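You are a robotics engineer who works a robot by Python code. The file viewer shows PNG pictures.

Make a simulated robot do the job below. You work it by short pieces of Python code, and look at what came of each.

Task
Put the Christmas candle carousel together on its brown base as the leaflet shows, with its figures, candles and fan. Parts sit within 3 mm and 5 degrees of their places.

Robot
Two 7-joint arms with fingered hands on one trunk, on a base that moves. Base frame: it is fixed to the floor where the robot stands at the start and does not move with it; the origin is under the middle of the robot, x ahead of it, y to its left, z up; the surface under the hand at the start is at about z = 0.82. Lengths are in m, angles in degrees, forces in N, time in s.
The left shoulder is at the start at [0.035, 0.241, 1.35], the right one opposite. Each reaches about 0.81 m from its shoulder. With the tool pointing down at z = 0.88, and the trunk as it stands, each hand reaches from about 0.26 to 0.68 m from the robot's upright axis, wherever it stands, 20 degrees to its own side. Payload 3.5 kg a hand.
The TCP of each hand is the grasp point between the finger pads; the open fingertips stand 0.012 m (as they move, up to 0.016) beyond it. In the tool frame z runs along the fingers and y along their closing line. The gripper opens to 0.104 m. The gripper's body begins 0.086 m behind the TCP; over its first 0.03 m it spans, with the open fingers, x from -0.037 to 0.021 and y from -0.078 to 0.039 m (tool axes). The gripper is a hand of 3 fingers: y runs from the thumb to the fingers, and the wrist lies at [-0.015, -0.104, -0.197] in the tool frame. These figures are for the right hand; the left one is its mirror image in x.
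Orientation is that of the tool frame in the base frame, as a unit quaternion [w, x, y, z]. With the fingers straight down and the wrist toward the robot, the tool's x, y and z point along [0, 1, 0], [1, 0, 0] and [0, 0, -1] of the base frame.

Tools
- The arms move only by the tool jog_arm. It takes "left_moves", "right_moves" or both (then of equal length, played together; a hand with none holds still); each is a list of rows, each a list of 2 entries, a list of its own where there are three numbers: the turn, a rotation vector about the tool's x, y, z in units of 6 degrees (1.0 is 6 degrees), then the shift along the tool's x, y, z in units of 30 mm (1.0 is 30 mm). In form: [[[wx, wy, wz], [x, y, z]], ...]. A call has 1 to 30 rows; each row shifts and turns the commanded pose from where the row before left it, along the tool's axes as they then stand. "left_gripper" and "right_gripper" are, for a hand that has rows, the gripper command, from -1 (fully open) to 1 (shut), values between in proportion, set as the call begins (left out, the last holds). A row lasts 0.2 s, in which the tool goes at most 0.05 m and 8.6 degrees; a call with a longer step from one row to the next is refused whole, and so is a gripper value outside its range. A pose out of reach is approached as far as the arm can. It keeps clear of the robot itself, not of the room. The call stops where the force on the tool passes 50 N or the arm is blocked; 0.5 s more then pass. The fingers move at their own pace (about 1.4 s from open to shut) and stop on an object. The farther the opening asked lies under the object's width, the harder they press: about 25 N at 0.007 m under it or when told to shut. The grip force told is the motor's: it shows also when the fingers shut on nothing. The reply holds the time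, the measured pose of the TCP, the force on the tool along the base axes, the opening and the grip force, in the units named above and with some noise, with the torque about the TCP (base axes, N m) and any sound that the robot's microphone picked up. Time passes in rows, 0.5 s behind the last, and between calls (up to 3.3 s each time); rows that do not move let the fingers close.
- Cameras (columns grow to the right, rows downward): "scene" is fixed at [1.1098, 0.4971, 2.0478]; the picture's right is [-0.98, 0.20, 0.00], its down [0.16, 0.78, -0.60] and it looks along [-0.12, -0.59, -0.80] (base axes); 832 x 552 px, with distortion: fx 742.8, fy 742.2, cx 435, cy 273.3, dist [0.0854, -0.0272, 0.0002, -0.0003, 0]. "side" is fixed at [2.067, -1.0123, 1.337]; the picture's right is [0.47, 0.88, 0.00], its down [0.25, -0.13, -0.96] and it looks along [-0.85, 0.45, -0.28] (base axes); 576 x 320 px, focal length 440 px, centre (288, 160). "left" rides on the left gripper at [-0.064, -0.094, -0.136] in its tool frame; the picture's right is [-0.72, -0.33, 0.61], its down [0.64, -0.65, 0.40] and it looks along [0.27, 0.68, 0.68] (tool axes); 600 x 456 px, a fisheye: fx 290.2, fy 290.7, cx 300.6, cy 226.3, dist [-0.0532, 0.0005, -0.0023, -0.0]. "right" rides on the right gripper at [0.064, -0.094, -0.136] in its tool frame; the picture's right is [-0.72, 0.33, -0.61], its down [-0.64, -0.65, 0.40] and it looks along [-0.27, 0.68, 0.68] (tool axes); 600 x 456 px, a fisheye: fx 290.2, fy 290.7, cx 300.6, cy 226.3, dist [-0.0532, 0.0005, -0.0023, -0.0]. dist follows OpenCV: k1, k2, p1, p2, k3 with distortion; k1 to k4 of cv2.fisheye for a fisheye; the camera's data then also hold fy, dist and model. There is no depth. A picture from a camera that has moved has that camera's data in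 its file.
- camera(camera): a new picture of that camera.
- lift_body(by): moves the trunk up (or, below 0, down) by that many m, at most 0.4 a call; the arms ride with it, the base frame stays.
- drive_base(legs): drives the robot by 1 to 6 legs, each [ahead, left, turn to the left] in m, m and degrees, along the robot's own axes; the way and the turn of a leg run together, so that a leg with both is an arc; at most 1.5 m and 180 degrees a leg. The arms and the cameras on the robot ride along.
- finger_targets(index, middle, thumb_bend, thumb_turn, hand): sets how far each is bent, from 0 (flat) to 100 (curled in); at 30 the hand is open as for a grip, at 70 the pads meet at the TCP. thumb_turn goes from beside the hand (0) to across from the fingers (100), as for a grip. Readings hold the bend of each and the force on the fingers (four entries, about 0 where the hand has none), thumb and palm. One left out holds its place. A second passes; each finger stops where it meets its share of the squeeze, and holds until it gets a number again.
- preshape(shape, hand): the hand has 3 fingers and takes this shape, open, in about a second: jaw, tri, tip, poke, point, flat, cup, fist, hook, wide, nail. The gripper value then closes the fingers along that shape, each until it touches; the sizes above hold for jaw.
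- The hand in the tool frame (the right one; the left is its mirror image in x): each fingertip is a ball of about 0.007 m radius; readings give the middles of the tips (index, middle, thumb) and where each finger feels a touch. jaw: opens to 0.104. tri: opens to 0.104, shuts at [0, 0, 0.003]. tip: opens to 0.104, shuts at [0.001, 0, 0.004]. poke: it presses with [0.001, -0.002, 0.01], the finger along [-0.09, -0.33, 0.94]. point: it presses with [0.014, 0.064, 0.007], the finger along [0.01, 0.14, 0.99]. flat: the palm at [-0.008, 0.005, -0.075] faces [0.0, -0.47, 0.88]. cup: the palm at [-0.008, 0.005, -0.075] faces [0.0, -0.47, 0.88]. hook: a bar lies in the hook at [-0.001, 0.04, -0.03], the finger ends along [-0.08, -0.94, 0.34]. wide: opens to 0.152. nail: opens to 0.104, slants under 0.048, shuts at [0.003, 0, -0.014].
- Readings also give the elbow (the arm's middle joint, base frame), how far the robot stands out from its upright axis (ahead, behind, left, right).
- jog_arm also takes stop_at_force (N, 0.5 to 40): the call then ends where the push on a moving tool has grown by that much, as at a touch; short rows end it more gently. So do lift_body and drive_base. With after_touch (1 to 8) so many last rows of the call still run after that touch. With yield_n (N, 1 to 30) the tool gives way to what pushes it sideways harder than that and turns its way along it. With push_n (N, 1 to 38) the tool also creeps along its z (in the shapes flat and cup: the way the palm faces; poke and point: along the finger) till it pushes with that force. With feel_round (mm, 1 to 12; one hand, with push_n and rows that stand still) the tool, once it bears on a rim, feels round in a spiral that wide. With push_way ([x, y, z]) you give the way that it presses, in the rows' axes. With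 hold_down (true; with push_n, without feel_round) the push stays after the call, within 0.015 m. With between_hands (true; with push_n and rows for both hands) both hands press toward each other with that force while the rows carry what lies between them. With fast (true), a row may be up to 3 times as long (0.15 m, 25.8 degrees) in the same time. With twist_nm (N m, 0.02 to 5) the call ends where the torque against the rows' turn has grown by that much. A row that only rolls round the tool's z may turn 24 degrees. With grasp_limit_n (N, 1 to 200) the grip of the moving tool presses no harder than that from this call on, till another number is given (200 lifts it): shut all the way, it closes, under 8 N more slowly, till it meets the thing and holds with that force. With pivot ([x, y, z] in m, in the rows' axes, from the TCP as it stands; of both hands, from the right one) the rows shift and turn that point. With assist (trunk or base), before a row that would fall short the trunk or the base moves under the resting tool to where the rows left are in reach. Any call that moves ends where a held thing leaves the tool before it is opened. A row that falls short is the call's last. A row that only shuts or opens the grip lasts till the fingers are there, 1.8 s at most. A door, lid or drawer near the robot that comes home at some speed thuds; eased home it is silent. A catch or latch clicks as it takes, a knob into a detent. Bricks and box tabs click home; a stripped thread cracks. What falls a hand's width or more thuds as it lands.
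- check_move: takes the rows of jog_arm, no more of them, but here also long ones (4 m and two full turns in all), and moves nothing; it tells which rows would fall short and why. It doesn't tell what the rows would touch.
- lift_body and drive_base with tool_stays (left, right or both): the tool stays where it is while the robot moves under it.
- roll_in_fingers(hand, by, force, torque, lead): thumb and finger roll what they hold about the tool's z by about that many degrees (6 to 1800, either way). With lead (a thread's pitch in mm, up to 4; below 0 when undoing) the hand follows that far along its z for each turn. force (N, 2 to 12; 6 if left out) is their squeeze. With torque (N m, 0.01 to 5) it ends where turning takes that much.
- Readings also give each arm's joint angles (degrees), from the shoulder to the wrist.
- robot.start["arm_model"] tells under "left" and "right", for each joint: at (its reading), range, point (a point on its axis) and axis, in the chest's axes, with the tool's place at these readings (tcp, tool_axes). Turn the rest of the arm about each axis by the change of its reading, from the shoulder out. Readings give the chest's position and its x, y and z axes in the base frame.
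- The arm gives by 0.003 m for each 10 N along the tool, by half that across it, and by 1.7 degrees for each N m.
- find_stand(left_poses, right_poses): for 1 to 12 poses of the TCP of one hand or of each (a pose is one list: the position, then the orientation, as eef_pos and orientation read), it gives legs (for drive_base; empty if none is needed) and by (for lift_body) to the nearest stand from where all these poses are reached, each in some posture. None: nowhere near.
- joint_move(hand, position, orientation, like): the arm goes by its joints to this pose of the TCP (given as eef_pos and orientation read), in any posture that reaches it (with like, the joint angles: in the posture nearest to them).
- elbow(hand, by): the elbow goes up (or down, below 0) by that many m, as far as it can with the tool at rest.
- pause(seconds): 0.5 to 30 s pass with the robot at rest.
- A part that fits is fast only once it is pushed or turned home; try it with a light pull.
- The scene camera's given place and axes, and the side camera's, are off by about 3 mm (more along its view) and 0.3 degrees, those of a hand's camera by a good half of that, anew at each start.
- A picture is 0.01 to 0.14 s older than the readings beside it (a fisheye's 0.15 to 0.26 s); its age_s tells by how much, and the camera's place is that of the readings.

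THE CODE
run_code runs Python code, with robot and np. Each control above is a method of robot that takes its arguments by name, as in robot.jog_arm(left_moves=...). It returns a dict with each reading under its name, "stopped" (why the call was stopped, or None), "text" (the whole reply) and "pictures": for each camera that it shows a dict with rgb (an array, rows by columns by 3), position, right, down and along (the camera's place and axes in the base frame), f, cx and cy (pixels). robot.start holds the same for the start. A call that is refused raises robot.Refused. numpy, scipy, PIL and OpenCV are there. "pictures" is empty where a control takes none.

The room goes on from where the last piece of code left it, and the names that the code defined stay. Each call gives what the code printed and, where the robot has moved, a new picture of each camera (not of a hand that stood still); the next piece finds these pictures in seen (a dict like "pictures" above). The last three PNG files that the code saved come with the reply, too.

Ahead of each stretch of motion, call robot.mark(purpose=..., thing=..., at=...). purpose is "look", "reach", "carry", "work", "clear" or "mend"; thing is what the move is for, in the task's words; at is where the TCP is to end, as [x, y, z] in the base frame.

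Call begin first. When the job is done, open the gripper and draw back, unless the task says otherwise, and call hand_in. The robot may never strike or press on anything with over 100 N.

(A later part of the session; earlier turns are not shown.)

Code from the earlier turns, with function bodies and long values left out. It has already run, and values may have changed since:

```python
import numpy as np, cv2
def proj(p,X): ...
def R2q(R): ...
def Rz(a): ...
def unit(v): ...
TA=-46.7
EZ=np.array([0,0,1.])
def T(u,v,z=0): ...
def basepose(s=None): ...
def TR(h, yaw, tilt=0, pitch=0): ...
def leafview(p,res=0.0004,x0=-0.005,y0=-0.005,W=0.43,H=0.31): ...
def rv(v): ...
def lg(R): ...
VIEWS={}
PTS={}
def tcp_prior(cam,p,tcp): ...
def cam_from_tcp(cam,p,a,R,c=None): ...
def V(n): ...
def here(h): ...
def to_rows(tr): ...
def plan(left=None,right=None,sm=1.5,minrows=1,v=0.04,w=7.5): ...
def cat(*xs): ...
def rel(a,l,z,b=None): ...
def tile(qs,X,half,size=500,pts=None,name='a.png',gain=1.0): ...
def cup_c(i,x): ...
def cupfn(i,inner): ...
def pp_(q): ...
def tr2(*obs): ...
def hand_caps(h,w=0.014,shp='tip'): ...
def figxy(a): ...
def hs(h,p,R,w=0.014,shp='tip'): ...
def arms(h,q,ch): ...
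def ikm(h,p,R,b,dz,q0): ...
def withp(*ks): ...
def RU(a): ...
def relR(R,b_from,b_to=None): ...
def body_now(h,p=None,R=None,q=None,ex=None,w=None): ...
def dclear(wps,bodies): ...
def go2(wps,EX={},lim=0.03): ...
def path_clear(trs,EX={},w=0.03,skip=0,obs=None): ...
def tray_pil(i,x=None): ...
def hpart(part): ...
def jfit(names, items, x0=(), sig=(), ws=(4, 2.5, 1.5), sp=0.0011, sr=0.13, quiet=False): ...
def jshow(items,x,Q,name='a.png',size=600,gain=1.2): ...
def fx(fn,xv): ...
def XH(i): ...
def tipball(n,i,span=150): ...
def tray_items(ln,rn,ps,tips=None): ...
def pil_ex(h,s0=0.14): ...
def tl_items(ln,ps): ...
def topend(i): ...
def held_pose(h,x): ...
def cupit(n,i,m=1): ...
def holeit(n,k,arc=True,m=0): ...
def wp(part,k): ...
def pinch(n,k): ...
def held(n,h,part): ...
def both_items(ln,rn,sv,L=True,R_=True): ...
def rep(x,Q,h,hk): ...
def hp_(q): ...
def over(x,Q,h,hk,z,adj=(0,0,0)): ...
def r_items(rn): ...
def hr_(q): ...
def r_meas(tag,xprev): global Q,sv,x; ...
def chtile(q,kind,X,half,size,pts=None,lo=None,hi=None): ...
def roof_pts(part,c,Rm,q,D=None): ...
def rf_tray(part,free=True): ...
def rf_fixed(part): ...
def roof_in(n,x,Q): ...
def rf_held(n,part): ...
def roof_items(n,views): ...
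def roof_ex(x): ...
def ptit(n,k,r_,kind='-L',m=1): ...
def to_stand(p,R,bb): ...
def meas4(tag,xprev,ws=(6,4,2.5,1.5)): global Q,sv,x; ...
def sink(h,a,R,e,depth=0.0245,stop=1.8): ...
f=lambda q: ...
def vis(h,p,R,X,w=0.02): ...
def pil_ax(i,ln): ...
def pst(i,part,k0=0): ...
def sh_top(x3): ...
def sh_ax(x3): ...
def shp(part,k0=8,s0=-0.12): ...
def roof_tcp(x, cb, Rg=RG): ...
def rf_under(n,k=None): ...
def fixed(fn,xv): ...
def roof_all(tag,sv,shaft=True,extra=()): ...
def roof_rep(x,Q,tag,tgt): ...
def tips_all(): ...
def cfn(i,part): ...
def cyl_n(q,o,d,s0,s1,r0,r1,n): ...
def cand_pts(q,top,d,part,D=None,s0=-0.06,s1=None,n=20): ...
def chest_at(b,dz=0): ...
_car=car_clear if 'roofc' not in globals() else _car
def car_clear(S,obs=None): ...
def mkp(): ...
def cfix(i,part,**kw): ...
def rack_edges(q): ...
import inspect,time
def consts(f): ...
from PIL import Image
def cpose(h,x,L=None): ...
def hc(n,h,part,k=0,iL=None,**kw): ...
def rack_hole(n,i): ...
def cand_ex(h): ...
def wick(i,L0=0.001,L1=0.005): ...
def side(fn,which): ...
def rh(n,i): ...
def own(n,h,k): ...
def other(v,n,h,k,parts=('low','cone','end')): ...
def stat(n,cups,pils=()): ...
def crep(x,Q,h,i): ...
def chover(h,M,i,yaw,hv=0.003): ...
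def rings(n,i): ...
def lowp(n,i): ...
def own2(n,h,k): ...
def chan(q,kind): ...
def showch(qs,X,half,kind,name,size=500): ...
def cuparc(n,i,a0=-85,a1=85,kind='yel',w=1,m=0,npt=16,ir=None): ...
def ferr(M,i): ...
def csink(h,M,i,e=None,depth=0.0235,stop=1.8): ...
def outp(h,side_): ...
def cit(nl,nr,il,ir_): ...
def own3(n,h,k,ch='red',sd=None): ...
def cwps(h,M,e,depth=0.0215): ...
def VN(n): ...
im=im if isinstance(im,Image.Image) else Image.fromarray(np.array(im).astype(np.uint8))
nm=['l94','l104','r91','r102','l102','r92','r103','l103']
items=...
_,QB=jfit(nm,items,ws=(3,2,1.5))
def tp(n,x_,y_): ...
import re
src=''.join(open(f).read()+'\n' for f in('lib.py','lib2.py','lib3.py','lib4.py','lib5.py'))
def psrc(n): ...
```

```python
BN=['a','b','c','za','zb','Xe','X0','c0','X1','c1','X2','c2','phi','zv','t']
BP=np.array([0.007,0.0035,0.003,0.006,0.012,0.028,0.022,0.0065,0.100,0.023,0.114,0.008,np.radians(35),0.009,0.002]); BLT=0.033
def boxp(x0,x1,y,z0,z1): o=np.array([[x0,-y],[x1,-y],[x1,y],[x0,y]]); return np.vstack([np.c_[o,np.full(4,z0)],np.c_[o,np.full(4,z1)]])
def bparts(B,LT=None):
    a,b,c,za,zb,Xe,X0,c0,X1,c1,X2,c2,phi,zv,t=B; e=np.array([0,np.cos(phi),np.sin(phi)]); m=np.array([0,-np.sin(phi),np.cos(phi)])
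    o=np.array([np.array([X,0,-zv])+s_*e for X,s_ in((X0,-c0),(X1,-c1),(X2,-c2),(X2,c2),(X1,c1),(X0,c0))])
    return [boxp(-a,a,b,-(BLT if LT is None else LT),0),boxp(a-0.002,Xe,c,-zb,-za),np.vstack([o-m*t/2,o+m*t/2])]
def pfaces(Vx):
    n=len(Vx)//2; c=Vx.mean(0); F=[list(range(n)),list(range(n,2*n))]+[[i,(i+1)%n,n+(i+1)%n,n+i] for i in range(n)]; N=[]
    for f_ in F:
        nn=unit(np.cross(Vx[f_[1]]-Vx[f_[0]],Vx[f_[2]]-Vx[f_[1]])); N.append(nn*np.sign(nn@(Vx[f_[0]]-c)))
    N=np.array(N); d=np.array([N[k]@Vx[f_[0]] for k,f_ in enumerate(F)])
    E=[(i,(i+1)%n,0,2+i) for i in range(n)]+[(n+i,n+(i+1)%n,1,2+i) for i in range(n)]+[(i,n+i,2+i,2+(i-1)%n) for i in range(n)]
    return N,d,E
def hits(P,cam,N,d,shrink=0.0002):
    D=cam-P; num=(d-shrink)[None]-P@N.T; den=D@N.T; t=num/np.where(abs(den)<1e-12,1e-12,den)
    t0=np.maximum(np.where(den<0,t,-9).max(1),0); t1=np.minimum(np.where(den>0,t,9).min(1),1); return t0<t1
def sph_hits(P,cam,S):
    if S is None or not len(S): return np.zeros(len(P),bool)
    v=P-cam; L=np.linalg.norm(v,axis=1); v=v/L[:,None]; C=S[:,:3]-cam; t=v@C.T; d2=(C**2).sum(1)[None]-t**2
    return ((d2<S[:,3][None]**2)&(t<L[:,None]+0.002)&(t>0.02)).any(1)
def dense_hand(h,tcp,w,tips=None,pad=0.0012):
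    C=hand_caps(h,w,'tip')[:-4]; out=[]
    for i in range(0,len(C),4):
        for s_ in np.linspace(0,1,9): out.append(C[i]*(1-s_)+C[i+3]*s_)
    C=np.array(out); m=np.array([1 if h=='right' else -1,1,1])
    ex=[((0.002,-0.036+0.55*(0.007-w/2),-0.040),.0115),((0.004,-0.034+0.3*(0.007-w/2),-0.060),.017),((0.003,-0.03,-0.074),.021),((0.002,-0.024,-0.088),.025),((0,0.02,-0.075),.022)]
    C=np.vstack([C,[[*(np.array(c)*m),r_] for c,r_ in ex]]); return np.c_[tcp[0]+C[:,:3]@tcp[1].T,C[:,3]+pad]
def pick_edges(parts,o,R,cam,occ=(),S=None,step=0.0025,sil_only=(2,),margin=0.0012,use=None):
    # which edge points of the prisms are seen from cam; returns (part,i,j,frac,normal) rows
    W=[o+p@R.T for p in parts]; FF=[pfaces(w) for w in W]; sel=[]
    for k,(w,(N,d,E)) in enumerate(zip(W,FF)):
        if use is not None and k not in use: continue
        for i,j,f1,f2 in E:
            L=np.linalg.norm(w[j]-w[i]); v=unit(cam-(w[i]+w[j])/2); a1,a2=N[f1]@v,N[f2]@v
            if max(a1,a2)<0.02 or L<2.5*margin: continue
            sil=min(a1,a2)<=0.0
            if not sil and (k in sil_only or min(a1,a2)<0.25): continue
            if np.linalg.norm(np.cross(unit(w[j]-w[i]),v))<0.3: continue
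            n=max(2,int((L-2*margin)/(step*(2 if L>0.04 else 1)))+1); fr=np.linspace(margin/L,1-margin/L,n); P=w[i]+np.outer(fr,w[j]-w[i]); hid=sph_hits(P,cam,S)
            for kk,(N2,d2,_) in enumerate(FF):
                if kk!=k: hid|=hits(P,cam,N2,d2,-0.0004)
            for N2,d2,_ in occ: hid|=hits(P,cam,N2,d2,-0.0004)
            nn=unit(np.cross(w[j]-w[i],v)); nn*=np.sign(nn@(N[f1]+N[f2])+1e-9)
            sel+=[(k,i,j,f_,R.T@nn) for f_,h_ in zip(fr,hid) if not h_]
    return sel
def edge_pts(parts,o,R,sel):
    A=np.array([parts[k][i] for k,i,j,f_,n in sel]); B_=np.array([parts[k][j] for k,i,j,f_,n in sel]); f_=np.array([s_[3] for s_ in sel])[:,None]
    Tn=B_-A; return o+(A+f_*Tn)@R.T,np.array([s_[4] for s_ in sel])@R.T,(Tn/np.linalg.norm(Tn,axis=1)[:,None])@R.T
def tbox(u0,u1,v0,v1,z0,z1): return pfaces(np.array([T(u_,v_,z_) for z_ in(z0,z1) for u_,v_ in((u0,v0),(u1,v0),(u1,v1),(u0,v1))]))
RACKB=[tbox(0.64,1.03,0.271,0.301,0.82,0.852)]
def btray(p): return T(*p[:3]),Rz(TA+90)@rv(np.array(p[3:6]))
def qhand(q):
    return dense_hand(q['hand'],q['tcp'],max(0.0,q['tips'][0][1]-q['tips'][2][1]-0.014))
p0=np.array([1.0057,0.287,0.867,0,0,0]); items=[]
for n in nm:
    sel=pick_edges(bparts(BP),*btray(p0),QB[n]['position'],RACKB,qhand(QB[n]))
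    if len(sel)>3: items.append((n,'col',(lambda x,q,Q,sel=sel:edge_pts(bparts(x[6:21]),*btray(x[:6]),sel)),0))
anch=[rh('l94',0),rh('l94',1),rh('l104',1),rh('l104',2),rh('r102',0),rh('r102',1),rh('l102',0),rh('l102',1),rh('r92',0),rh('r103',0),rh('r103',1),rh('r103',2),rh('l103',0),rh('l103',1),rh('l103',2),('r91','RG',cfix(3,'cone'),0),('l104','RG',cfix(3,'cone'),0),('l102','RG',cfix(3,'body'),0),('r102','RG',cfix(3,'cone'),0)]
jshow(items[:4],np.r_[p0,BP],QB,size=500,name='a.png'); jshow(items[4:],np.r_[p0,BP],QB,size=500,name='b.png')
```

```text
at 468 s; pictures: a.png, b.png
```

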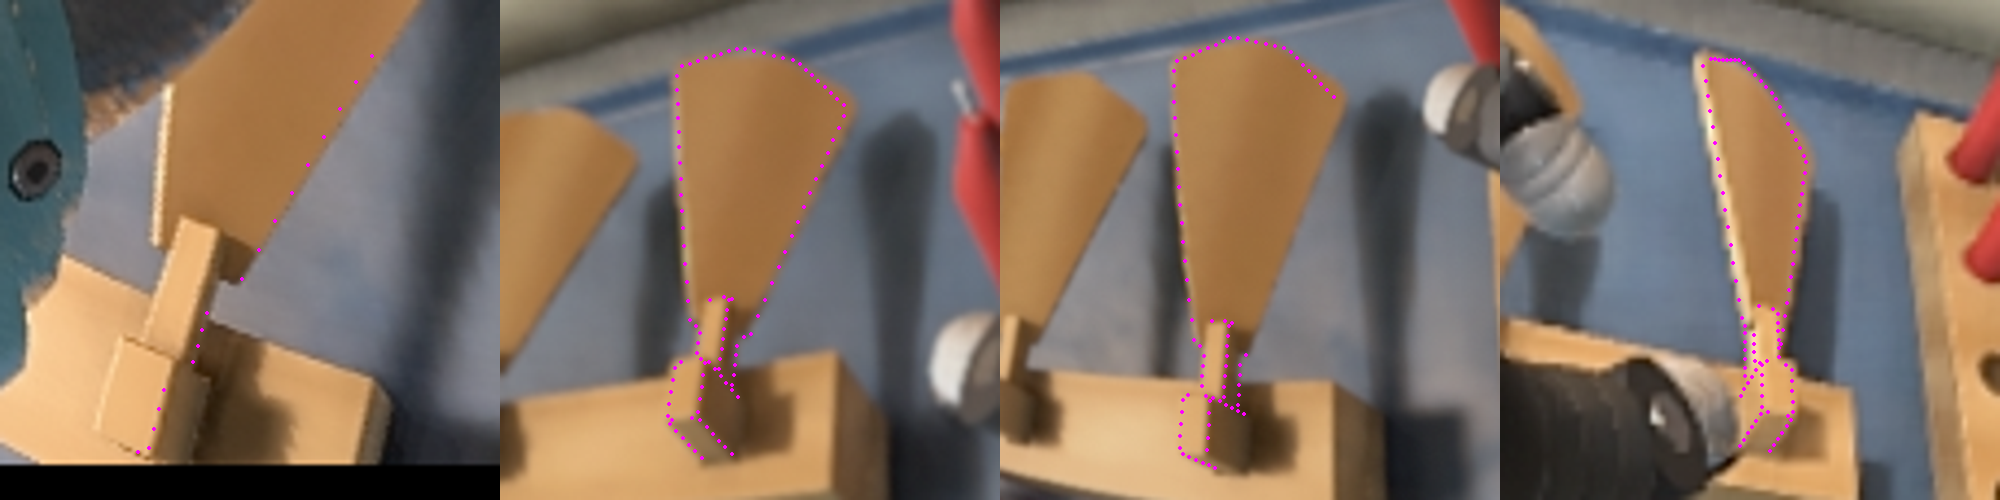

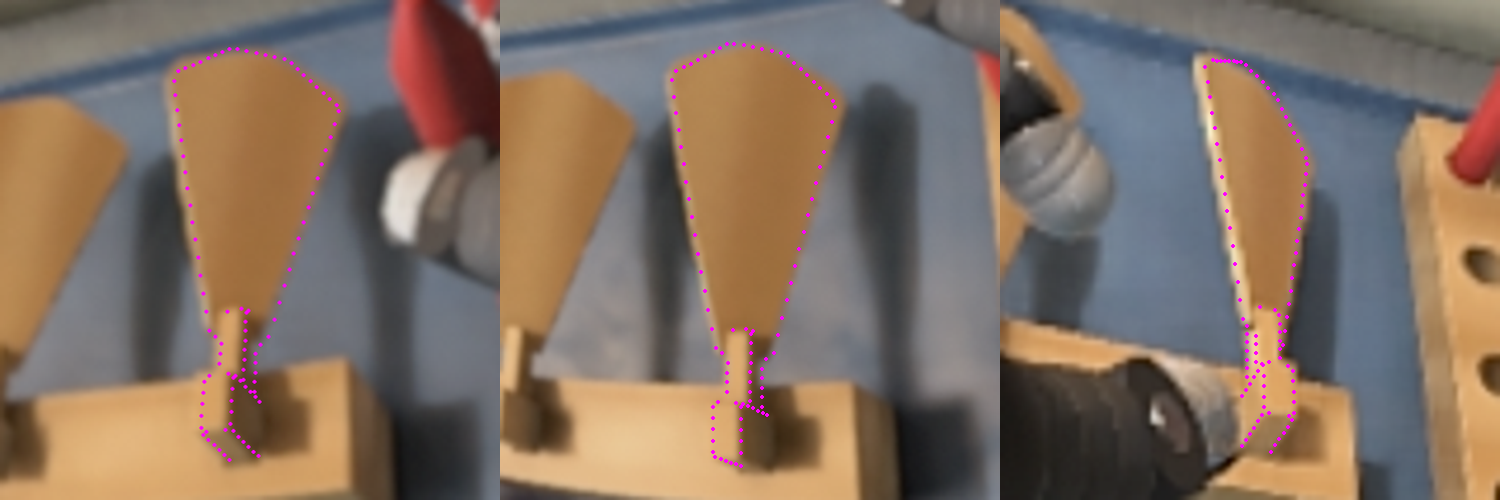

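```python
import cv2
HPOLY={'left':[(0,205),(72,212),(108,187),(188,163),(224,161),(238,180),(262,200),(262,240),(285,280),(288,325),(272,340),(238,328),(190,301),(168,347),(128,375),(133,402),(112,443),(95,456),(0,456)],
 'right':[(600,195),(540,216),(500,186),(412,156),(383,154),(367,173),(338,195),(338,235),(318,280),(312,322),(330,335),(372,318),(418,294),(437,332),(482,372),(482,402),(507,442),(520,456),(600,456)]}
HMASK={}
for h in HPOLY:
    m=np.zeros((456,600),np.uint8); cv2.fillPoly(m,[np.array(HPOLY[h],np.int32)],1); yy,xx=np.mgrid[:456,:600]; m[np.hypot(xx-300.6,yy-226.3)>292]=1; HMASK[h]=m>0
def finger_sph(q,pad=0.001):
    h=q['hand']; a,R=q['tcp']; m=np.array([1 if h=='right' else -1,1,1]); ti,th=q['tips'][0]*m,q['tips'][2]*m; oi=ti[1]-0.007; ot=-th[1]-0.007; out=[]
    for ch in ([(ti,.007),((.003,oi+.016,-.007),.0078),((.007,.025+.75*oi,-.03),.0085),((.012,.029,-.075),.011)],[(th,.007),((0,-ot-.014,-.013),.009),((0,-.024-.6*ot,-.04),.0125)]):
        for (c0,r0),(c1,r1) in zip(ch[:-1],ch[1:]):
            for s_ in np.linspace(0,1,7): out.append([*(a+R@((np.array(c0)*(1-s_)+np.array(c1)*s_)*m)),r0*(1-s_)+r1*s_+pad])
    return np.array(out)
def seen_mask(q,P,others=()):
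    uv=proj(q,P); H,W=q['rgb'].shape[:2]; okk=(uv[:,0]>3)&(uv[:,0]<W-4)&(uv[:,1]>3)&(uv[:,1]<H-4)
    if q.get('hand') in HMASK:
        iu=np.clip(uv.round().astype(int),0,[W-1,H-1]); okk&=~HMASK[q['hand']][iu[:,1],iu[:,0]]; okk&=~sph_hits(P,q['position'],finger_sph(q))
    for o_ in others:
        if o_ is not q and o_.get('hand')!=q.get('hand'): okk&=~sph_hits(P,q['position'],np.vstack([finger_sph(o_),qhand(o_)]))
    return okk
def bsel(q,o,R,occ=(),others=(),B=None,LT=None,**kw):
    parts=bparts(BP if B is None else B,LT); sel=pick_edges(parts,o,R,q['position'],occ,None,**kw)
    if not sel: return sel
    k=seen_mask(q,edge_pts(parts,o,R,sel)[0],others); return [s_ for s_,k_ in zip(sel,k) if k_]
x=np.r_[p0,BP]; x[6+9]=0.025
for rep_ in range(2):
    items=[]
    for n in nm:
        sel=bsel(QB[n],*btray(x[:6]),RACKB,B=x[6:])
        for ks,kind in(((0,1),'col'),((2,),'RB')):
            s2=[s_ for s_ in sel if s_[0] in ks]
            if len(s2)>3: items.append((n,kind,(lambda x,q,Q,sel=s2:edge_pts(bparts(x[6:21]),*btray(x[:6]),sel)),0))
    sg=np.r_[[.002]*3,[.03]*3,[.001,.0005,.0005,.002,.002,.002,.002,.002,.003,.002,.003,.003,.1,.002,.0005]]
    x,QB=jfit(nm,items+anch,x,sg,ws=(2.5,1.8,1.3))
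print(dict(zip(BN,x[6:].round(4))),np.degrees(x[3:6]),np.degrees(x[18]))
jshow([it for it in items if it[0] in nm[:4]],x,QB,size=500,name='a.png'); jshow([it for it in items if it[0] in nm[4:]],x,QB,size=500,name='b.png')
```

```text
jfit ['22/32', '14/14', '20/25', '22/25', '44/51', '55/56', '38/44', '39/40', '38/50', '55/55', '39/51', '55/56', '39/44', '54/56', '37/50', '55/55', '14/16', '15/16', '11/16', '7/16', '16/16', '15/16', '16/16', '16/16', '16/16', '16/16', '16/16', '16/16', '16/16', '16/16', '16/16', '14/14', '13/14', '40/40', '13/14']
  l94 [ 0.4  0.2 -1.4] [-0.06  0.   -0.01] sd [0.3 0.3 0.5]
  l104 [ 0.4  0.2 -0.1] [0.07 0.06 0.07] sd [0.1 0.1 0.4]
  r91 [ 0.6 -0.3  0.4] [-0.06  0.02  0.03] sd [0.2 0.4 0.5]
  r102 [ 0.6  1.2 -0.8] [0.01 0.05 0.07] sd [0.1 0.2 0.4]
  l102 [ 1.2  0.9 -0.6] [0.08 0.02 0.06] sd [0.6 0.3 0.6]
  r92 [ 0.4  0.3 -1.8] [-0.04 -0.05 -0.01] sd [0.2 0.3 0.5]
  r103 [ 0.3 -0.  -2.6] [-0.03  0.01  0.04] sd [0.2 0.2 0.4]
  l103 [ 1.1  0.9 -0.3] [0.   0.05 0.04] sd [0.5 0.3 0.6]
  x [ 1.0056  0.2866  0.868  -0.0086  0.0226  0.0005  0.0074  0.0036  0.0029  0.0055  0.0119  0.0277  0.0228  0.0062  0.1038  0.0258  0.1161  0.0049
  0.562   0.0087  0.0023] sd [0.0001 0.0001 0.0003 0.0091 0.0036 0.0014 0.0001 0.0001 0.0001 0.0002 0.0003 0.0002 0.0002 0.0001 0.0003 0.0001 0.0003 0.0004 0.0107 0.0003 0.0003]
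jfit ['21/32', '14/14', '27/32', '23/24', '42/50', '57/57', '37/43', '38/40', '36/48', '56/56', '39/51', '55/57', '40/44', '54/57', '36/48', '56/56', '13/16', '13/16', '11/16', '7/16', '16/16', '15/16', '16/16', '16/16', '16/16', '16/16', '16/16', '16/16', '16/16', '16/16', '16/16', '14/14', '14/14', '40/40', '13/14']
  l94 [ 0.4  0.2 -1.4] [-0.06 -0.   -0.01] sd [0.3 0.3 0.5]
  l104 [ 0.4  0.2 -0.3] [0.06 0.07 0.06] sd [0.1 0.1 0.4]
  r91 [ 0.7 -0.4  0.4] [-0.05  0.02  0.04] sd [0.2 0.4 0.5]
  r102 [ 0.6  1.2 -0.8] [-0.    0.02  0.09] sd [0.1 0.2 0.4]
  l102 [ 1.2  0.8 -0.5] [0.07 0.02 0.06] sd [0.6 0.3 0.6]
  r92 [ 0.4  0.2 -1.8] [-0.04 -0.05 -0.01] sd [0.2 0.3 0.5]
  r103 [ 0.3 -0.  -2.6] [-0.03  0.02  0.03] sd [0.2 0.2 0.4]
  l103 [ 1.1  0.8 -0.3] [-0.    0.05  0.04] sd [0.5 0.3 0.6]
  x [ 1.0056  0.2866  0.8679 -0.0094  0.0227  0.0008  0.0074  0.0036  0.0028  0.0055  0.012   0.0276  0.0229  0.0061  0.104   0.0259  0.1162  0.0044
  0.5632  0.0087  0.0024] sd [0.0001 0.0001 0.0003 0.0092 0.0036 0.0014 0.0001 0.0001 0.0001 0.0002 0.0003 0.0002 0.0002 0.0001 0.0003 0.0001 0.0004 0.0005 0.0106 0.0003 0.0003]
{'a': np.float64(0.0074), 'b': np.float64(0.0036), 'c': np.float64(0.0028), 'za': np.float64(0.0055), 'zb': np.float64(0.012), 'Xe': np.float64(0.0276), 'X0': np.float64(0.0229), 'c0': np.float64(0.0061), 'X1': np.float64(0.104), 'c1': np.float64(0.0259), 'X2': np.float64(0.1162), 'c2': np.float64(0.0044), 'phi': np.float64(0.5632), 'zv': np.float64(0.0087), 't': np.float64(0.0024)} [-0.5385  1.3017  0.0446] 32.26889036695843
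at 468 s; pictures: a.png, b.png
```

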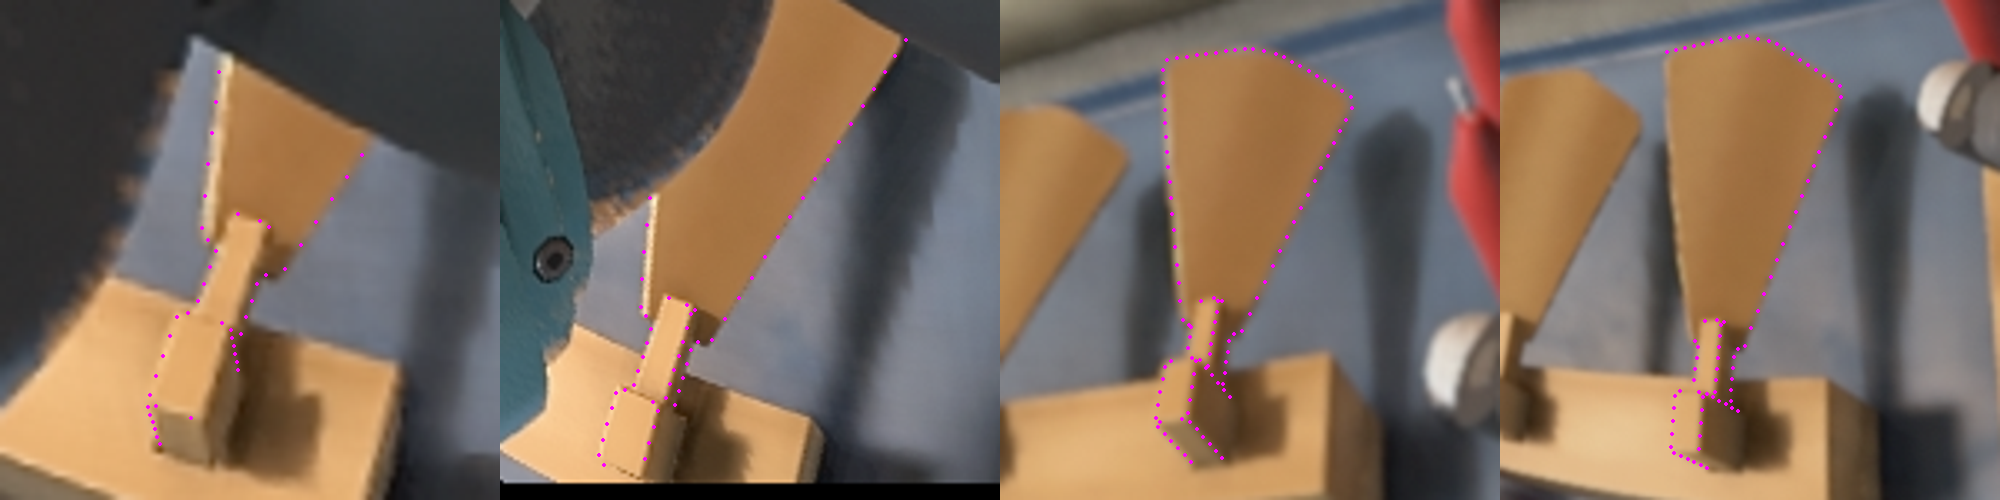

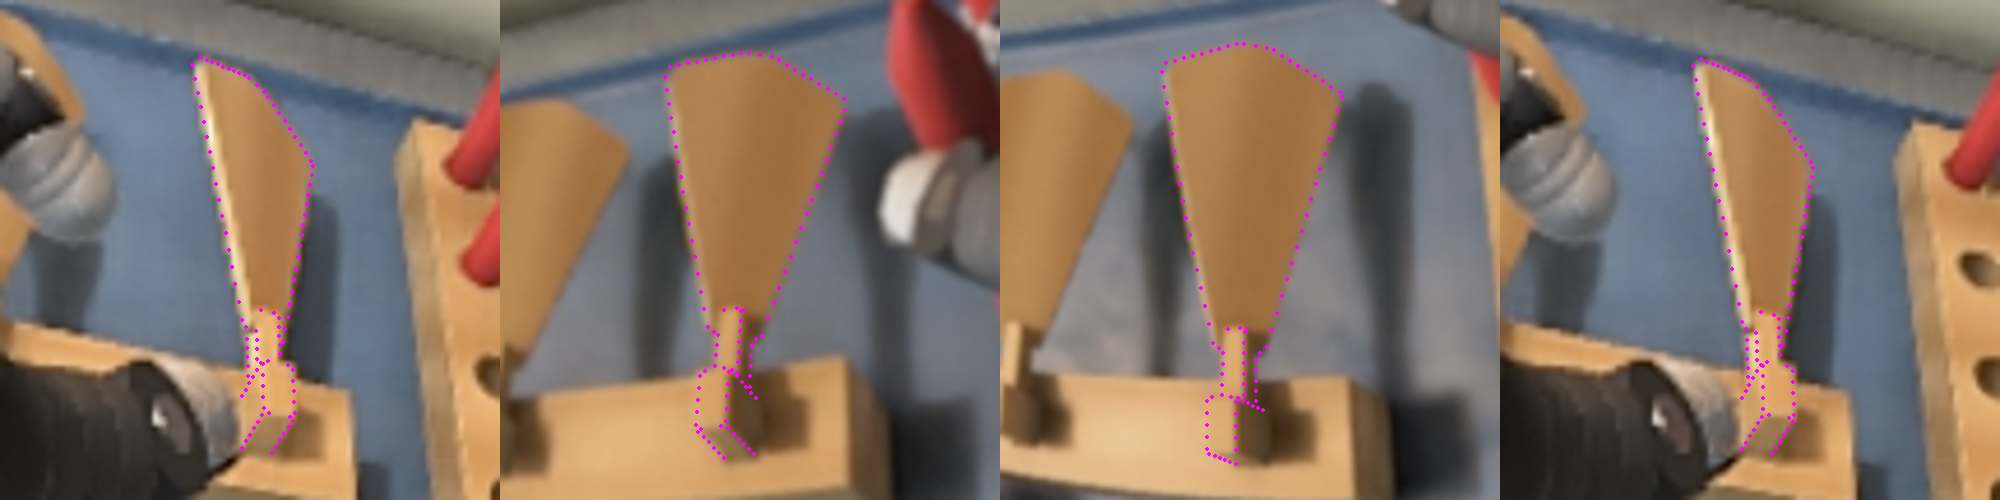

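```python
BP=x[6:].copy(); BT={0:x[:6].copy()}
HP=np.array([0.030,0.022,0.0122,0.0272,0.0038])  # R, H, slot r0, r1, half width
def slot_pts(o,R,k,H=None,ends=(1,1),n=5):
    H=HP if H is None else H; Rk=R@Rz(60*k); ex,ey=Rk[:,0],Rk[:,1]; P=[];N=[];Tn=[]
    for sg in(1,-1):
        for r_ in np.linspace(H[2]+0.002,H[3]-0.002,n): P.append(o+r_*ex+sg*H[4]*ey); N.append(sg*ey); Tn.append(ex)
    for sg,r_,e_ in((-1,H[2],ends[0]),(1,H[3],ends[1])):
        if e_:
            for y_ in(-0.0016,0,0.0016): P.append(o+r_*ex+y_*ey); N.append(sg*ex); Tn.append(ey)
    return np.array(P),np.array(N),np.array(Tn)
def hub_pts(q,o,R,part,H=None):
    H=HP if H is None else H; d=R[:,2]; v=q['position']-o; ex=unit(v-(v@d)*d); ey=np.cross(d,ex); lim=np.degrees(np.arccos(min(0.9,H[0]/np.linalg.norm(v-(v@d)*d))))
    def arc(c,a0,a1,n,sg):
        t=np.radians(np.linspace(a0,a1,n)); rad=np.outer(np.cos(t),ex)+np.outer(np.sin(t),ey); return c+H[0]*rad,rad+0.5*sg*d*0,np.cross(d,rad)
    if part=='slots': return cat(*[slot_pts(o,R,k,H) for k in range(6)])
    if part=='far': return arc(o,lim+6,360-lim-6,26,1)
    if part=='near': return arc(o,-lim+8,lim-8,16,1)
    if part=='bot': return arc(o-H[1]*d,-lim+8,lim-8,18,-1)
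    if part=='side':
        P=[];N=[]
        for sg in(1,-1):
            t=np.radians(sg*lim); rad=np.cos(t)*ex+np.sin(t)*ey
            for s_ in np.linspace(0.003,H[1]-0.003,5): P.append(o+H[0]*rad-s_*d); N.append(rad)
        return np.array(P),np.array(N),np.tile(d,(10,1))
def sub(fn,x0,Q0,n,others=(),extra=None):
    q=Q0[n] if isinstance(n,str) else n; P=fn(x0,q,Q0)[0]; k=seen_mask(q,P,others)
    if extra is not None: k&=extra(q,P)
    return (lambda x,q,Q:tuple(a_[k] for a_ in fn(x,q,Q))),k.sum()
def prior_Q(names):
    Q={}
    for n in names:
        v=VIEWS[n]; t=tcp_prior(v['cam'],v['p'],v['tcp']); q=cam_from_tcp(v['cam'],v['p'],*t); q.update(tcp=t,hand=v['cam'],tips=v['tips'],name=n); Q[n]=q
    return Q
def hub_items(n,x0,Q0,posefn,parts=('slots','far','side','bot'),Hfn=None,others=(),extra=None,w=1):
    out=[]
    for p_ in parts:
        fn=(lambda x,q,Q,p_=p_:hub_pts(q,*posefn(x,Q),p_,None if Hfn is None else Hfn(x))); f2,k=sub(fn,x0,Q0,n,others,extra)
        if k>2: out.append((n,{'slots':'-R','near':'col'}.get(p_,'red' if p_!='far' else 'RG'),f2,0,w))
    return out
nm2=['r91','r92','r101','r105','l102','l103','r103','r102','l101','l94']
Q0=prior_Q(nm2); h0=np.r_[0.898,0.239,0.8603,np.radians(32),HP]
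hpose=lambda x,Q:(T(*x[:3]),Rz(TA+np.degrees(x[3])))
items=sum([hub_items(n,h0,Q0,hpose,Hfn=lambda x:x[4:9]) for n in('r91','r92','r101','r105','l102','l103')],[]); nh=len(items)
x0=np.r_[h0,np.concatenate([BT[0]-[0.068*i,0,0,0,0,0] for i in range(6)])]
for n in nm2:
    for i in range(6):
        sel=bsel(Q0[n],*btray(x0[9+6*i:15+6*i]),RACKB+([pfaces(w_) for j in(i-1,i+1) if 0<=j<6 for w_ in [btray(x0[9+6*j:15+6*j])[0]+p_@btray(x0[9+6*j:15+6*j])[1].T for p_ in bparts(BP)]]))
        for ks,kind in(((0,1),'col'),((2,),'RB')):
            s2=[s_ for s_ in sel if s_[0] in ks]
            if len(s2)>5 and (i<4 or kind=='RB'): items.append((n,kind,(lambda x,q,Q,sel=s2,i=i:edge_pts(bparts(BP),*btray(x[9+6*i:15+6*i]),sel)),0))
anch2=[it for it in anch if it[0] in nm2]+[rh(n,i) for n in('r101','r105','l101') for i in(0,1)]
t0=time.time()
x,Q=jfit(nm2,items+anch2,x0,np.r_[[.002]*3,.05,.001,.002,.001,.001,.0005,np.tile([.002,.001,.001,.02,.02,.02],6)],ws=(3,2,1.3))
print(time.time()-t0); print('hub',x[:3],np.degrees(x[3]),x[4:9]); print(np.c_[x[9:].reshape(6,6)[:,:3].round(4),np.degrees(x[9:].reshape(6,6)[:,3:]).round(1)])
jshow([it for it in items[:nh] if it[0] in('r91','r92','l102','r105')],x,Q,size=500,name='a.png'); jshow([it for it in items[nh:] if it[0] in('r92','r105')],x,Q,size=900,name='b.png')
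```

```text
jfit ['96/96', '26/26', '8/10', '10/18', '96/96', '26/26', '5/10', '14/18', '95/96', '26/26', '8/10', '9/18', '96/96', '26/26', '6/10', '7/18', '43/46', '4/4', '8/9', '17/18', '43/46', '4/4', '9/9', '17/18', '42/50', '57/57', '45/50', '53/56', '39/51', '49/56', '27/51', '41/48', '33/44', '36/40', '40/51', '56/57', '45/51', '55/56', '41/51', '52/56', '32/51', '47/54', '39/48', '41/44', '40/50', '55/56', '37/50', '48/56', '28/51', '43/51', '27/51', '37/46', '32/44', '37/40', '41/50', '53/56', '32/50', '46/55', '28/51', '40/50', '29/51', '38/46', '33/44', '36/40', '36/48', '56/56', '7/7', '10/12', '23/23', '36/48', '56/56', '7/7', '10/12', '23/23', '38/44', '54/57', '38/44', '54/56', '34/44', '49/56', '27/37', '43/52', '34/45', '25/27', '38/43', '55/57', '39/43', '50/56', '35/44', '45/53', '9/11', '36/46', '19/29', '11/11', '37/48', '55/55', '30/32', '56/56', '5/7', '35/35', '27/27', '21/32', '14/14', '8/9', '16/20', '18/19', '13/16', '15/16', '16/16', '15/16', '16/16', '16/16', '16/16', '16/16', '16/16', '16/16', '16/16', '16/16', '16/16', '14/14', '40/40', '14/14', '16/16', '16/16', '16/16', '16/16', '16/16', '16/16']
  r91 [ 0.5 -0.4  0.6] [-0.06 -0.    0.1 ] sd [0.1 0.2 0.2]
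  r92 [ 0.6 -0.1 -1.4] [-0.01  0.01  0.01] sd [0.2 0.2 0.3]
  r101 [ 0.6 -1.9  1.1] [ 0.08  0.05 -0.02] sd [0.4 0.4 0.5]
  r105 [ 1.7 -1.9  1.5] [0.01 0.08 0.01] sd [0.4 0.4 0.5]
  l102 [ 0.9  0.4 -0.1] [ 0.07 -0.01  0.02] sd [0.3 0.2 0.3]
  l103 [ 0.9  0.6 -0. ] [-0.02  0.02  0.01] sd [0.3 0.2 0.3]
  r103 [ 0.4 -0.1 -2.1] [0.05 0.06 0.08] sd [0.1 0.2 0.3]
  r102 [ 0.7  1.1 -0.3] [ 0.08 -0.04  0.08] sd [0.1 0.1 0.2]
  l101 [-1.2 -0.   0.5] [-0.   -0.11  0.06] sd [0.4 0.3 0.4]
  l94 [ 0.5 -0.1 -0.8] [-0.08  0.06  0.04] sd [0.2 0.2 0.4]
  x [ 0.8986  0.2374  0.8605  0.5716  0.0305  0.0203  0.0122  0.0269  0.0039  1.0054  0.2866  0.8681 -0.0102  0.023   0.0004  0.9371  0.2869  0.868
 -0.0184  0.0229 -0.0007  0.8688  0.2872  0.8677 -0.0345  0.021   0.0016  0.7989  0.2874  0.8665 -0.0719  0.0084 -0.0052  0.7331  0.2887  0.8683
 -0.0429  0.0337  0.0323  0.6659  0.2877  0.8695 -0.045   0.0389  0.0114] sd [0.0002 0.0002 0.0002 0.0027 0.0001 0.0002 0.0001 0.0001 0.     0.0001 0.0001 0.0001 0.0035 0.0013 0.001  0.0002 0.0001 0.0002 0.005  0.0015 0.0015
 0.0003 0.0002 0.0003 0.0059 0.0018 0.0023 0.0006 0.0003 0.0004 0.0078 0.0024 0.004  0.0011 0.0005 0.0005 0.0107 0.0051 0.0095 0.0009 0.0005 0.0005
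 0.0106 0.0049 0.0084]
313.00807642936707
hub [0.8986 0.2374 0.8605] 32.75166074750289 [0.0305 0.0203 0.0122 0.0269 0.0039]
[[ 1.0054  0.2866  0.8681 -0.6     1.3     0.    ]
 [ 0.9371  0.2869  0.868  -1.1     1.3    -0.    ]
 [ 0.8688  0.2872  0.8677 -2.      1.2     0.1   ]
 [ 0.7989  0.2874  0.8665 -4.1     0.5    -0.3   ]
 [ 0.7331  0.2887  0.8683 -2.5     1.9     1.9   ]
 [ 0.6659  0.2877  0.8695 -2.6     2.2     0.7   ]]
at 468 s; pictures: a.png, b.png
```

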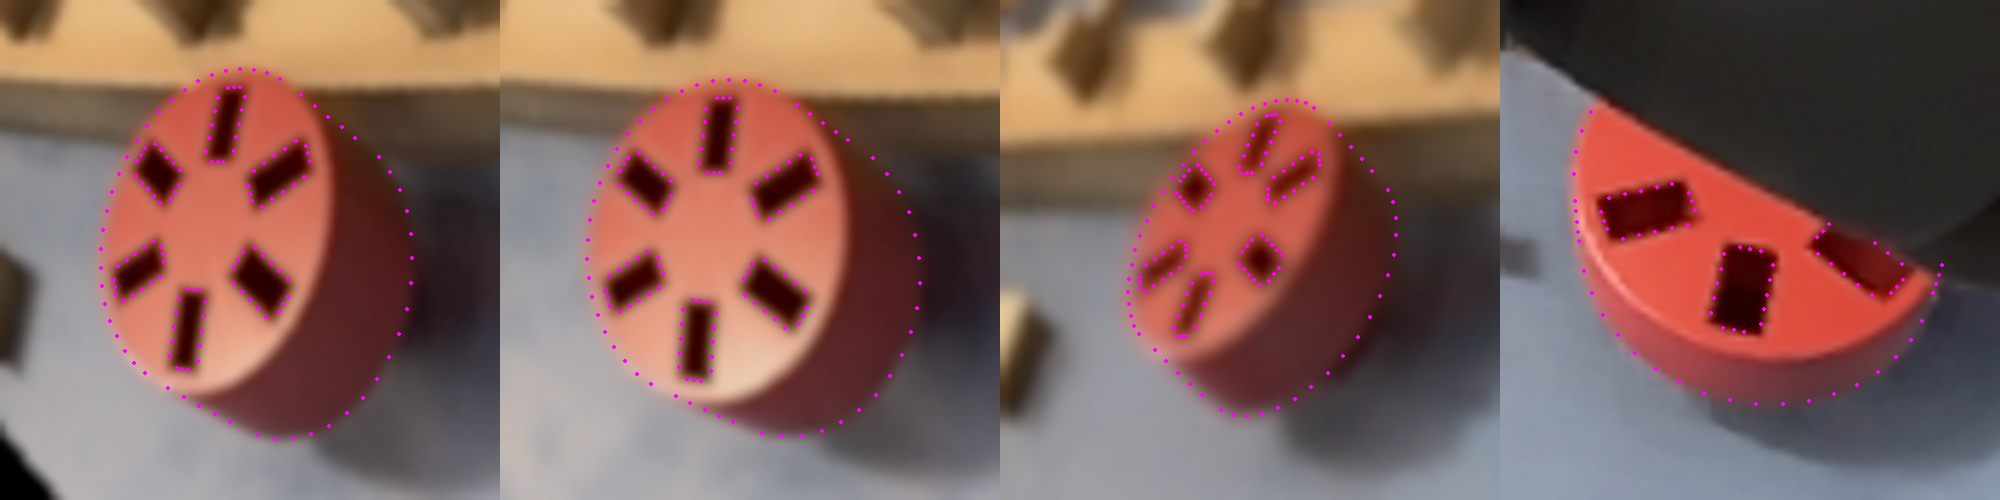

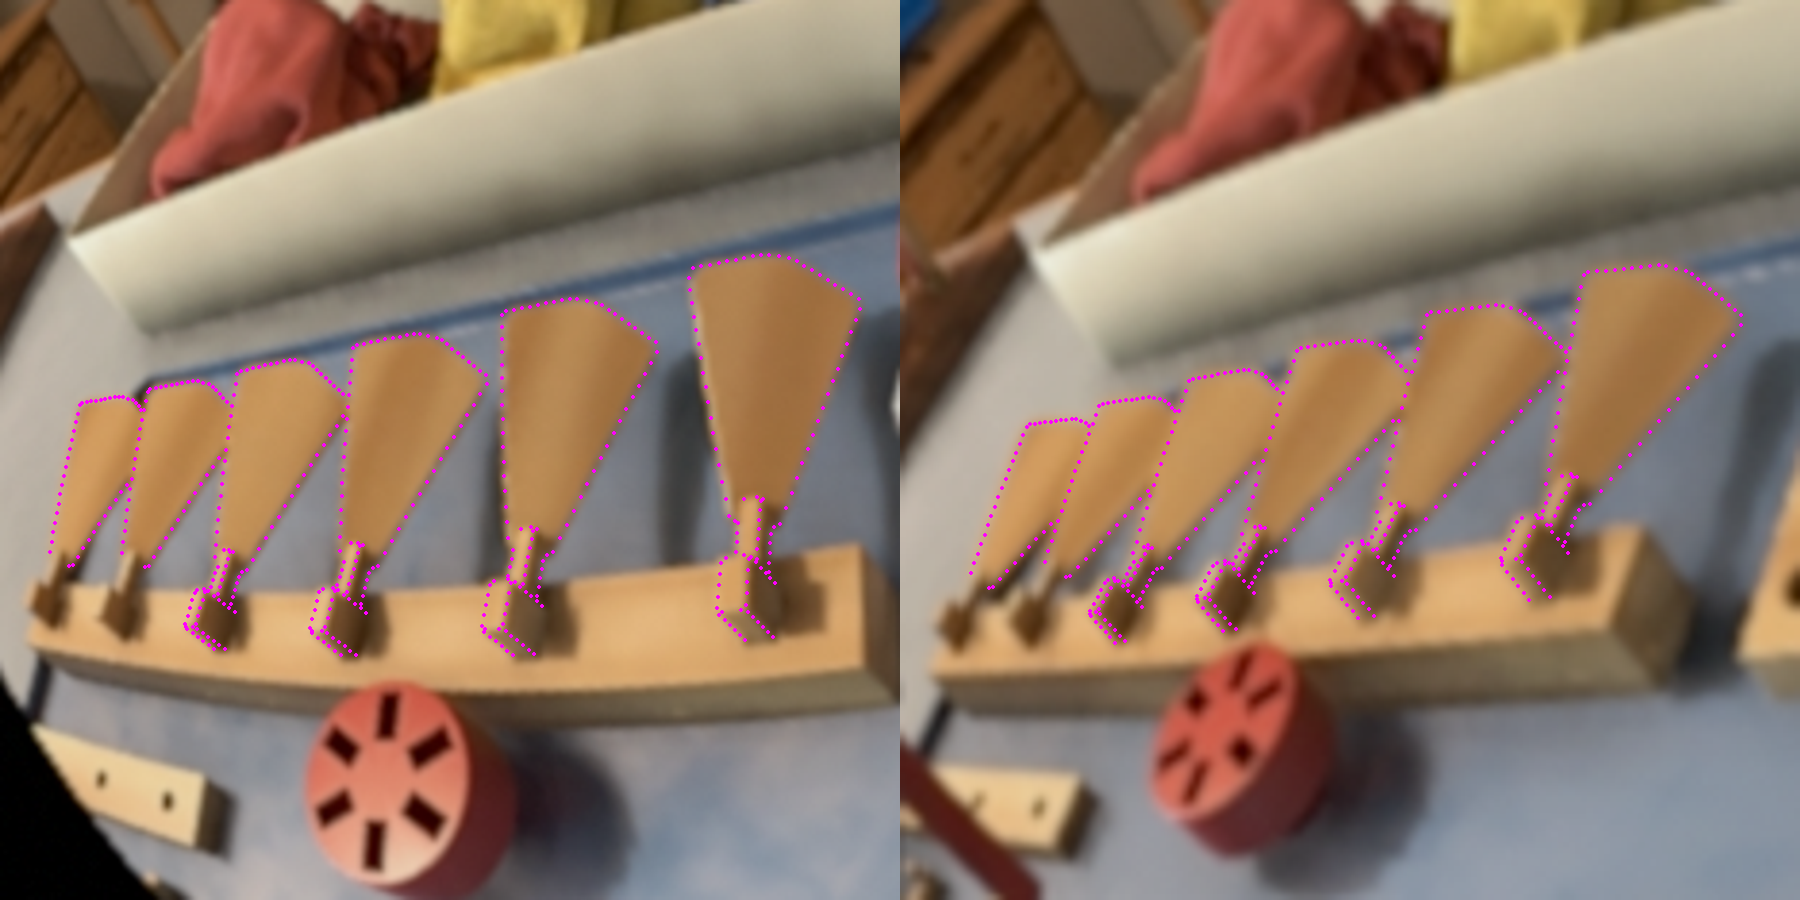

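```python
HP=x[4:9].copy(); HT=x[:4].copy()
for i in range(6): BT[i]=np.array([1.0054-0.0682*i,0.2866+0.0003*i,0.868,-0.01,0.0225,0.0])
_bp_cache={}
_bparts=bparts
def bparts(B,LT=None):
    k=(tuple(np.round(B,9)),BLT if LT is None else LT)
    if k not in _bp_cache:
        if len(_bp_cache)>200: _bp_cache.clear()
        _bp_cache[k]=_bparts(B,LT)
    return _bp_cache[k]
psrc('chest_at')
Rt=TR('right',180,0)
for z_ in(1.2,1.5,1.8): print(z_,robot.find_stand(right_poses=[list(rel(0.4,-0.2,z_))+list(R2q(TR('right',-90,0)))]))
def bikm(h,p,R,b,dz,seeds):
    best=None
    for q0 in seeds:
        q,e,m,j=ikm(h,p,R,b,dz,q0)
        if e<5e-4 and (best is None or m>best[1]): best=(q,m,j)
    return best
SEED=[[10,25,-25,100,10,-35,85],[20,45,10,100,-30,-20,20],[20,60,30,90,-60,0,-40]]
t0=time.time()
for tilt in(-45,-25,0,25,45):
    o=[]
    Rr=TR('right',180,tilt); b_=bikm('right',T(0.9,0.29,0.865),Rr,(0.85,-0.28,90),-0.08,SEED[:2]); o.append('pick '+(str(b_[0].round().astype(int).tolist())+' m%d'%b_[1] if b_ else 'no'))
    print(tilt,*o)
    for th in(-30,-90,-150):
        o=[]
        for dz in(0,):
            Rr=TR('right',th+90,tilt); pp=PTS['b0']*[1,1,0]+1.09*EZ+0.024*Rz(TA+th)[:,0]
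            b_=bikm('right',pp,Rr,(-0.30,0.533,0),dz,SEED[:2]); o.append(str(b_[0].round().astype(int).tolist())+' m%d j%d'%b_[1:] if b_ else 'no')
        print('    ',th,*o)
print(time.time()-t0)
```

```text
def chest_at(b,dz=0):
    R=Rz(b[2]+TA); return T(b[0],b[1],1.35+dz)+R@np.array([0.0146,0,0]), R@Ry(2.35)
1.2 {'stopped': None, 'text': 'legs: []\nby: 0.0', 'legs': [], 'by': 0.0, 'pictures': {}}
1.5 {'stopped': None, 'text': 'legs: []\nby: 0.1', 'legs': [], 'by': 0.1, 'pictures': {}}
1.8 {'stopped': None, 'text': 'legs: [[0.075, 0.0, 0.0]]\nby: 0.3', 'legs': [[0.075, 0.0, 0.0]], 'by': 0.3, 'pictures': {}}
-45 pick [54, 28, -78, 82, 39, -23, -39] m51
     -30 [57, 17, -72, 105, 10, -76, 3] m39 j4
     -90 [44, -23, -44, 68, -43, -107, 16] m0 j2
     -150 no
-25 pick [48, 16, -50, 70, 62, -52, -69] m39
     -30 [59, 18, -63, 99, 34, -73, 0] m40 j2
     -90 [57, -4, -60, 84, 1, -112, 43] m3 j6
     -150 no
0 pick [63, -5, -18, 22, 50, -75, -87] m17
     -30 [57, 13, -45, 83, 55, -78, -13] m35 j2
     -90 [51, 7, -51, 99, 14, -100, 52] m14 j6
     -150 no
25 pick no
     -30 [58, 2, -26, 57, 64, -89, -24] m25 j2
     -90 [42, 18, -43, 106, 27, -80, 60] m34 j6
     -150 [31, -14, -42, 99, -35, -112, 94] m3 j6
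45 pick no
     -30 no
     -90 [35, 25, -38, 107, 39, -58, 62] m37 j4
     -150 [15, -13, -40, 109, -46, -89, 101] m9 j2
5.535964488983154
at 468 s; pictures: scene, side
```

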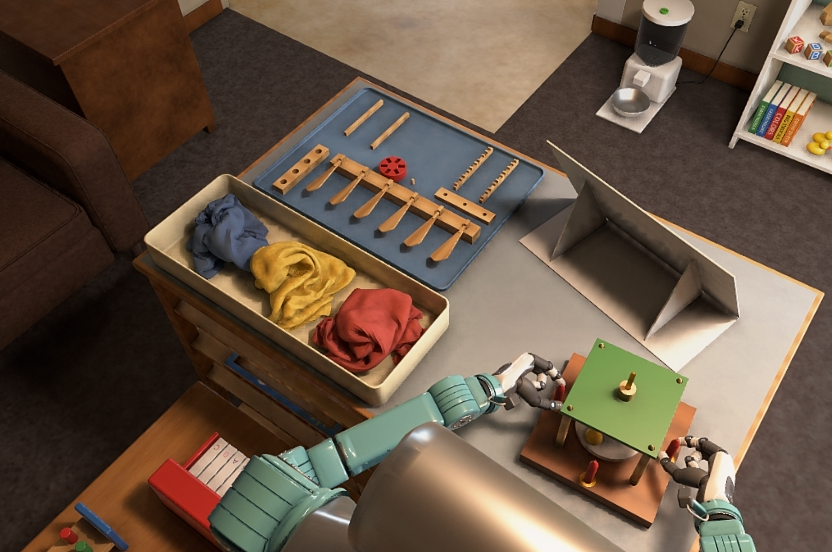

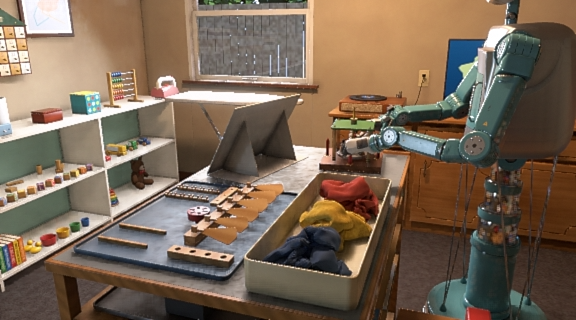

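```python
t0=time.time()
def fmt(b_): return '%2d/%d'%(b_[1],b_[2]) if b_ else ' -- '
for sense in(1,-1):
  for tilt in(-30,-15,0,15,30,50):
    o=[]
    for dz in(-0.08,-0.2):
        for lat in(0.0,-0.12,-0.25):
            o.append(fmt(bikm('right',rel(0.55,lat,0.865,(0.85,-0.26,90)),TR('right',90+sense*90,tilt),(0.85,-0.26,90),dz,SEED[:2])))
    print('S',sense,'tilt',tilt,'pick',' '.join(o))
    for dz in(0.05,0.2):
        o=[]
        for th in range(-150,181,30):
            if abs(((th+sense*90-35)+180)%360-180)>135: o.append(' .. '); continue
            pp=PTS['b0']*[1,1,0]+1.085*EZ+0.026*Rz(TA+th)[:,0]
            o.append(fmt(bikm('right',pp,TR('right',th+sense*90,tilt),(-0.29,0.533,0),dz,SEED[:2])))
        print('      dz',dz,' '.join(o))
print('            ',' '.join('%4d'%t for t in range(-150,181,30)),time.time()-t0)
```

```text
S 1 tilt -30 pick 40/2 52/2 65/4 45/2 40/4 45/4
      dz 0.05  --   --   7/6 24/6 41/2 45/2 41/3 29/2  ..   ..   ..   -- 
      dz 0.2  --   --  11/2 25/2 37/2 29/2 32/2  --   ..   ..   ..   -- 
S 1 tilt -15 pick 31/2 46/2 62/4 35/2 43/6 45/6
      dz 0.05  0/6  0/2 12/6 31/6 41/2 35/2 33/2  --   ..   ..   ..   -- 
      dz 0.2  --   7/2 20/2 31/2 37/2 28/2  --   --   ..   ..   ..   -- 
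S 1 tilt 0 pick 16/2 39/2 35/4 26/2 32/6 25/6
      dz 0.05  --   4/6 20/6 39/6 36/2 24/2  --   --   ..   ..   ..   0/6
      dz 0.2  4/2 16/2 28/2 36/2 30/2  --   --   --   ..   ..   ..   -- 
S 1 tilt 15 pick  --   --   --  15/2 10/6  4/6
      dz 0.05  1/6 14/6 32/6 41/2 30/2 11/2  --   --   ..   ..   ..   -- 
      dz 0.2  9/2 22/2 34/2 36/2 19/2  --   --   --   ..   ..   ..   0/2
S 1 tilt 30 pick  --   --   --   --   --   -- 
      dz 0.05 10/2 28/2 39/4 40/2 23/2  --   --   --   ..   ..   ..   -- 
      dz 0.2 13/2 26/2 40/2 30/2  --   --   --   --   ..   ..   ..   0/2
S 1 tilt 50 pick  --   --   --   --   --   -- 
      dz 0.05 13/2 30/4 42/4 32/2  --   --   --   --   ..   ..   ..   1/2
      dz 0.2 18/2 23/2 50/2 20/2  --   --   --   --   ..   ..   ..   0/2
S -1 tilt -30 pick  --   --   --   --   --   0/6
      dz 0.05 37/6 35/6  ..   ..   ..   --   --   --   7/2 20/6 38/4 38/4
      dz 0.2 44/2 23/4  ..   ..   ..   --   --   --   --  19/2 36/2 40/2
S -1 tilt -15 pick  --   --   --   --   --   0/6
      dz 0.05 44/2 24/6  ..   ..   ..   --   --   2/2 13/6 27/6 40/2 42/2
      dz 0.2 35/2  --   ..   ..   ..   --   --   --  10/2 25/2 37/2 37/2
S -1 tilt 0 pick  --   8/2  7/6  --   --   2/2
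      dz 0.05 14/6  --   ..   ..   ..   --   0/2 10/6 21/6 33/2 38/2 31/6
      dz 0.2  --   --   ..   ..   ..   --   --   6/2 19/2 31/2 34/2 28/2
S -1 tilt 15 pick  --  11/6 12/6  0/6  0/6  0/6
      dz 0.05  --   --   ..   ..   ..   --   5/2 16/2 29/2 37/2 33/2 20/6
      dz 0.2  --   --   ..   ..   ..   --   3/2 14/2 26/2 34/2 25/2  -- 
S -1 tilt 30 pick  0/2 13/2 23/6  --   1/6  4/6
      dz 0.05  --   --   ..   ..   ..   0/2  7/2 20/2 35/2 38/2 27/2 11/2
      dz 0.2  --   --   ..   ..   ..   --   8/2 18/2 32/2 30/2 15/2  -- 
S -1 tilt 50 pick  0/2 15/2 26/2  0/2 11/2 22/2
      dz 0.05  --   --   ..   ..   ..   1/2 10/2 23/2 42/2 32/2 18/2  -- 
      dz 0.2  --   --   ..   ..   ..   --  13/2 16/2 41/2 19/2  --   -- 
             -150 -120  -90  -60  -30    0   30   60   90  120  150  180 113.53111863136292
at 468 s; pictures: none, as the robot has not moved
```

```python
b=basepose()
def outp2(h,Rn,pn):
    p,R=here(h); zt=R[:,2]
    Rm=R@rv(0.12*lg(R.T@Rn))
    return [(p-0.012*zt,R,0.012),(p-0.04*zt,R,0.025),(p-0.04*zt+0.4*(pn-p+0.04*zt),Rm),(pn,Rn)]
for a_,l_,z_ in((0.38,0.16,0.94),(0.38,0.13,0.92)):
    trs=plan(left=outp2('left',TR('left',b[2]-80,-10),rel(a_,l_,z_)),right=outp2('right',TR('right',b[2]+80,0),rel(a_,-l_,z_)))
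    print(len(trs['left'])); path_clear(trs,{},0.03)
    print(robot.check_move(**{h+'_moves':to_rows(trs[h]) for h in trs})['text'])
```

```text
21
left ik 0.0000 margin 20 j4 [ 58  61 -76 124  70 -47 -23] cd1:7 cd1:7 cd1:11 cd1:20 cd1:32 cd1:50 cd1:57 cd1:61 bp2:61 bp2:61 roof:59 roof:56 roof:55 roof:55 roof:58 roof:63 roof:69 roof:74 roof:79 roof:85 roof:88
right ik 0.0001 margin 27 j4 [  83   59 -103  117   92  -38  -29] cd3:8 cd3:7 cd3:11 cd3:20 cd3:34 cd3:57 bp3:62 bp3:61 bp3:62 bp3:63 roof:61 roof:60 roof:60 roof:62 roof:66 roof:72 roof:79 roof:81 roof:86 roof:92 roof:95
hands 0.168
every row is in reach
left fingertips at the last pose, as now bent (base frame): [[0.915, 0.029, 0.936], [0.935, 0.015, 0.989], [0.95, 0.004, 0.937]]
right fingertips at the last pose, as now bent (base frame): [[0.721, 0.23, 0.937], [0.698, 0.247, 0.99], [0.697, 0.265, 0.938]]
21
left ik 0.0000 margin 22 j4 [ 60  55 -82 122  63 -45 -16] cd1:7 cd1:7 cd1:11 cd1:19 cd1:27 cd1:43 cd1:49 bp2:48 bp2:46 bp2:44 bp2:42 roof:40 roof:39 roof:41 roof:45 roof:49 roof:51 roof:56 roof:64 roof:73 base:75
right ik 0.0002 margin 0 j3 [ 112   36 -147  115  -62    7  141] cd3:8 cd3:7 cd3:11 cd3:19 cd3:30 cd3:50 bp3:48 bp3:47 bp3:46 bp3:46 bp3:46 roof:45 roof:45 roof:48 roof:53 roof:55 roof:56 roof:60 roof:67 roof:75 roof:79
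hands 0.168
every row is in reach
left fingertips at the last pose, as now bent (base frame): [[0.894, 0.05, 0.915], [0.914, 0.036, 0.969], [0.929, 0.025, 0.916]]
right fingertips at the last pose, as now bent (base frame): [[0.742, 0.208, 0.917], [0.72, 0.225, 0.97], [0.718, 0.243, 0.918]]
at 468 s; pictures: scene, side
```

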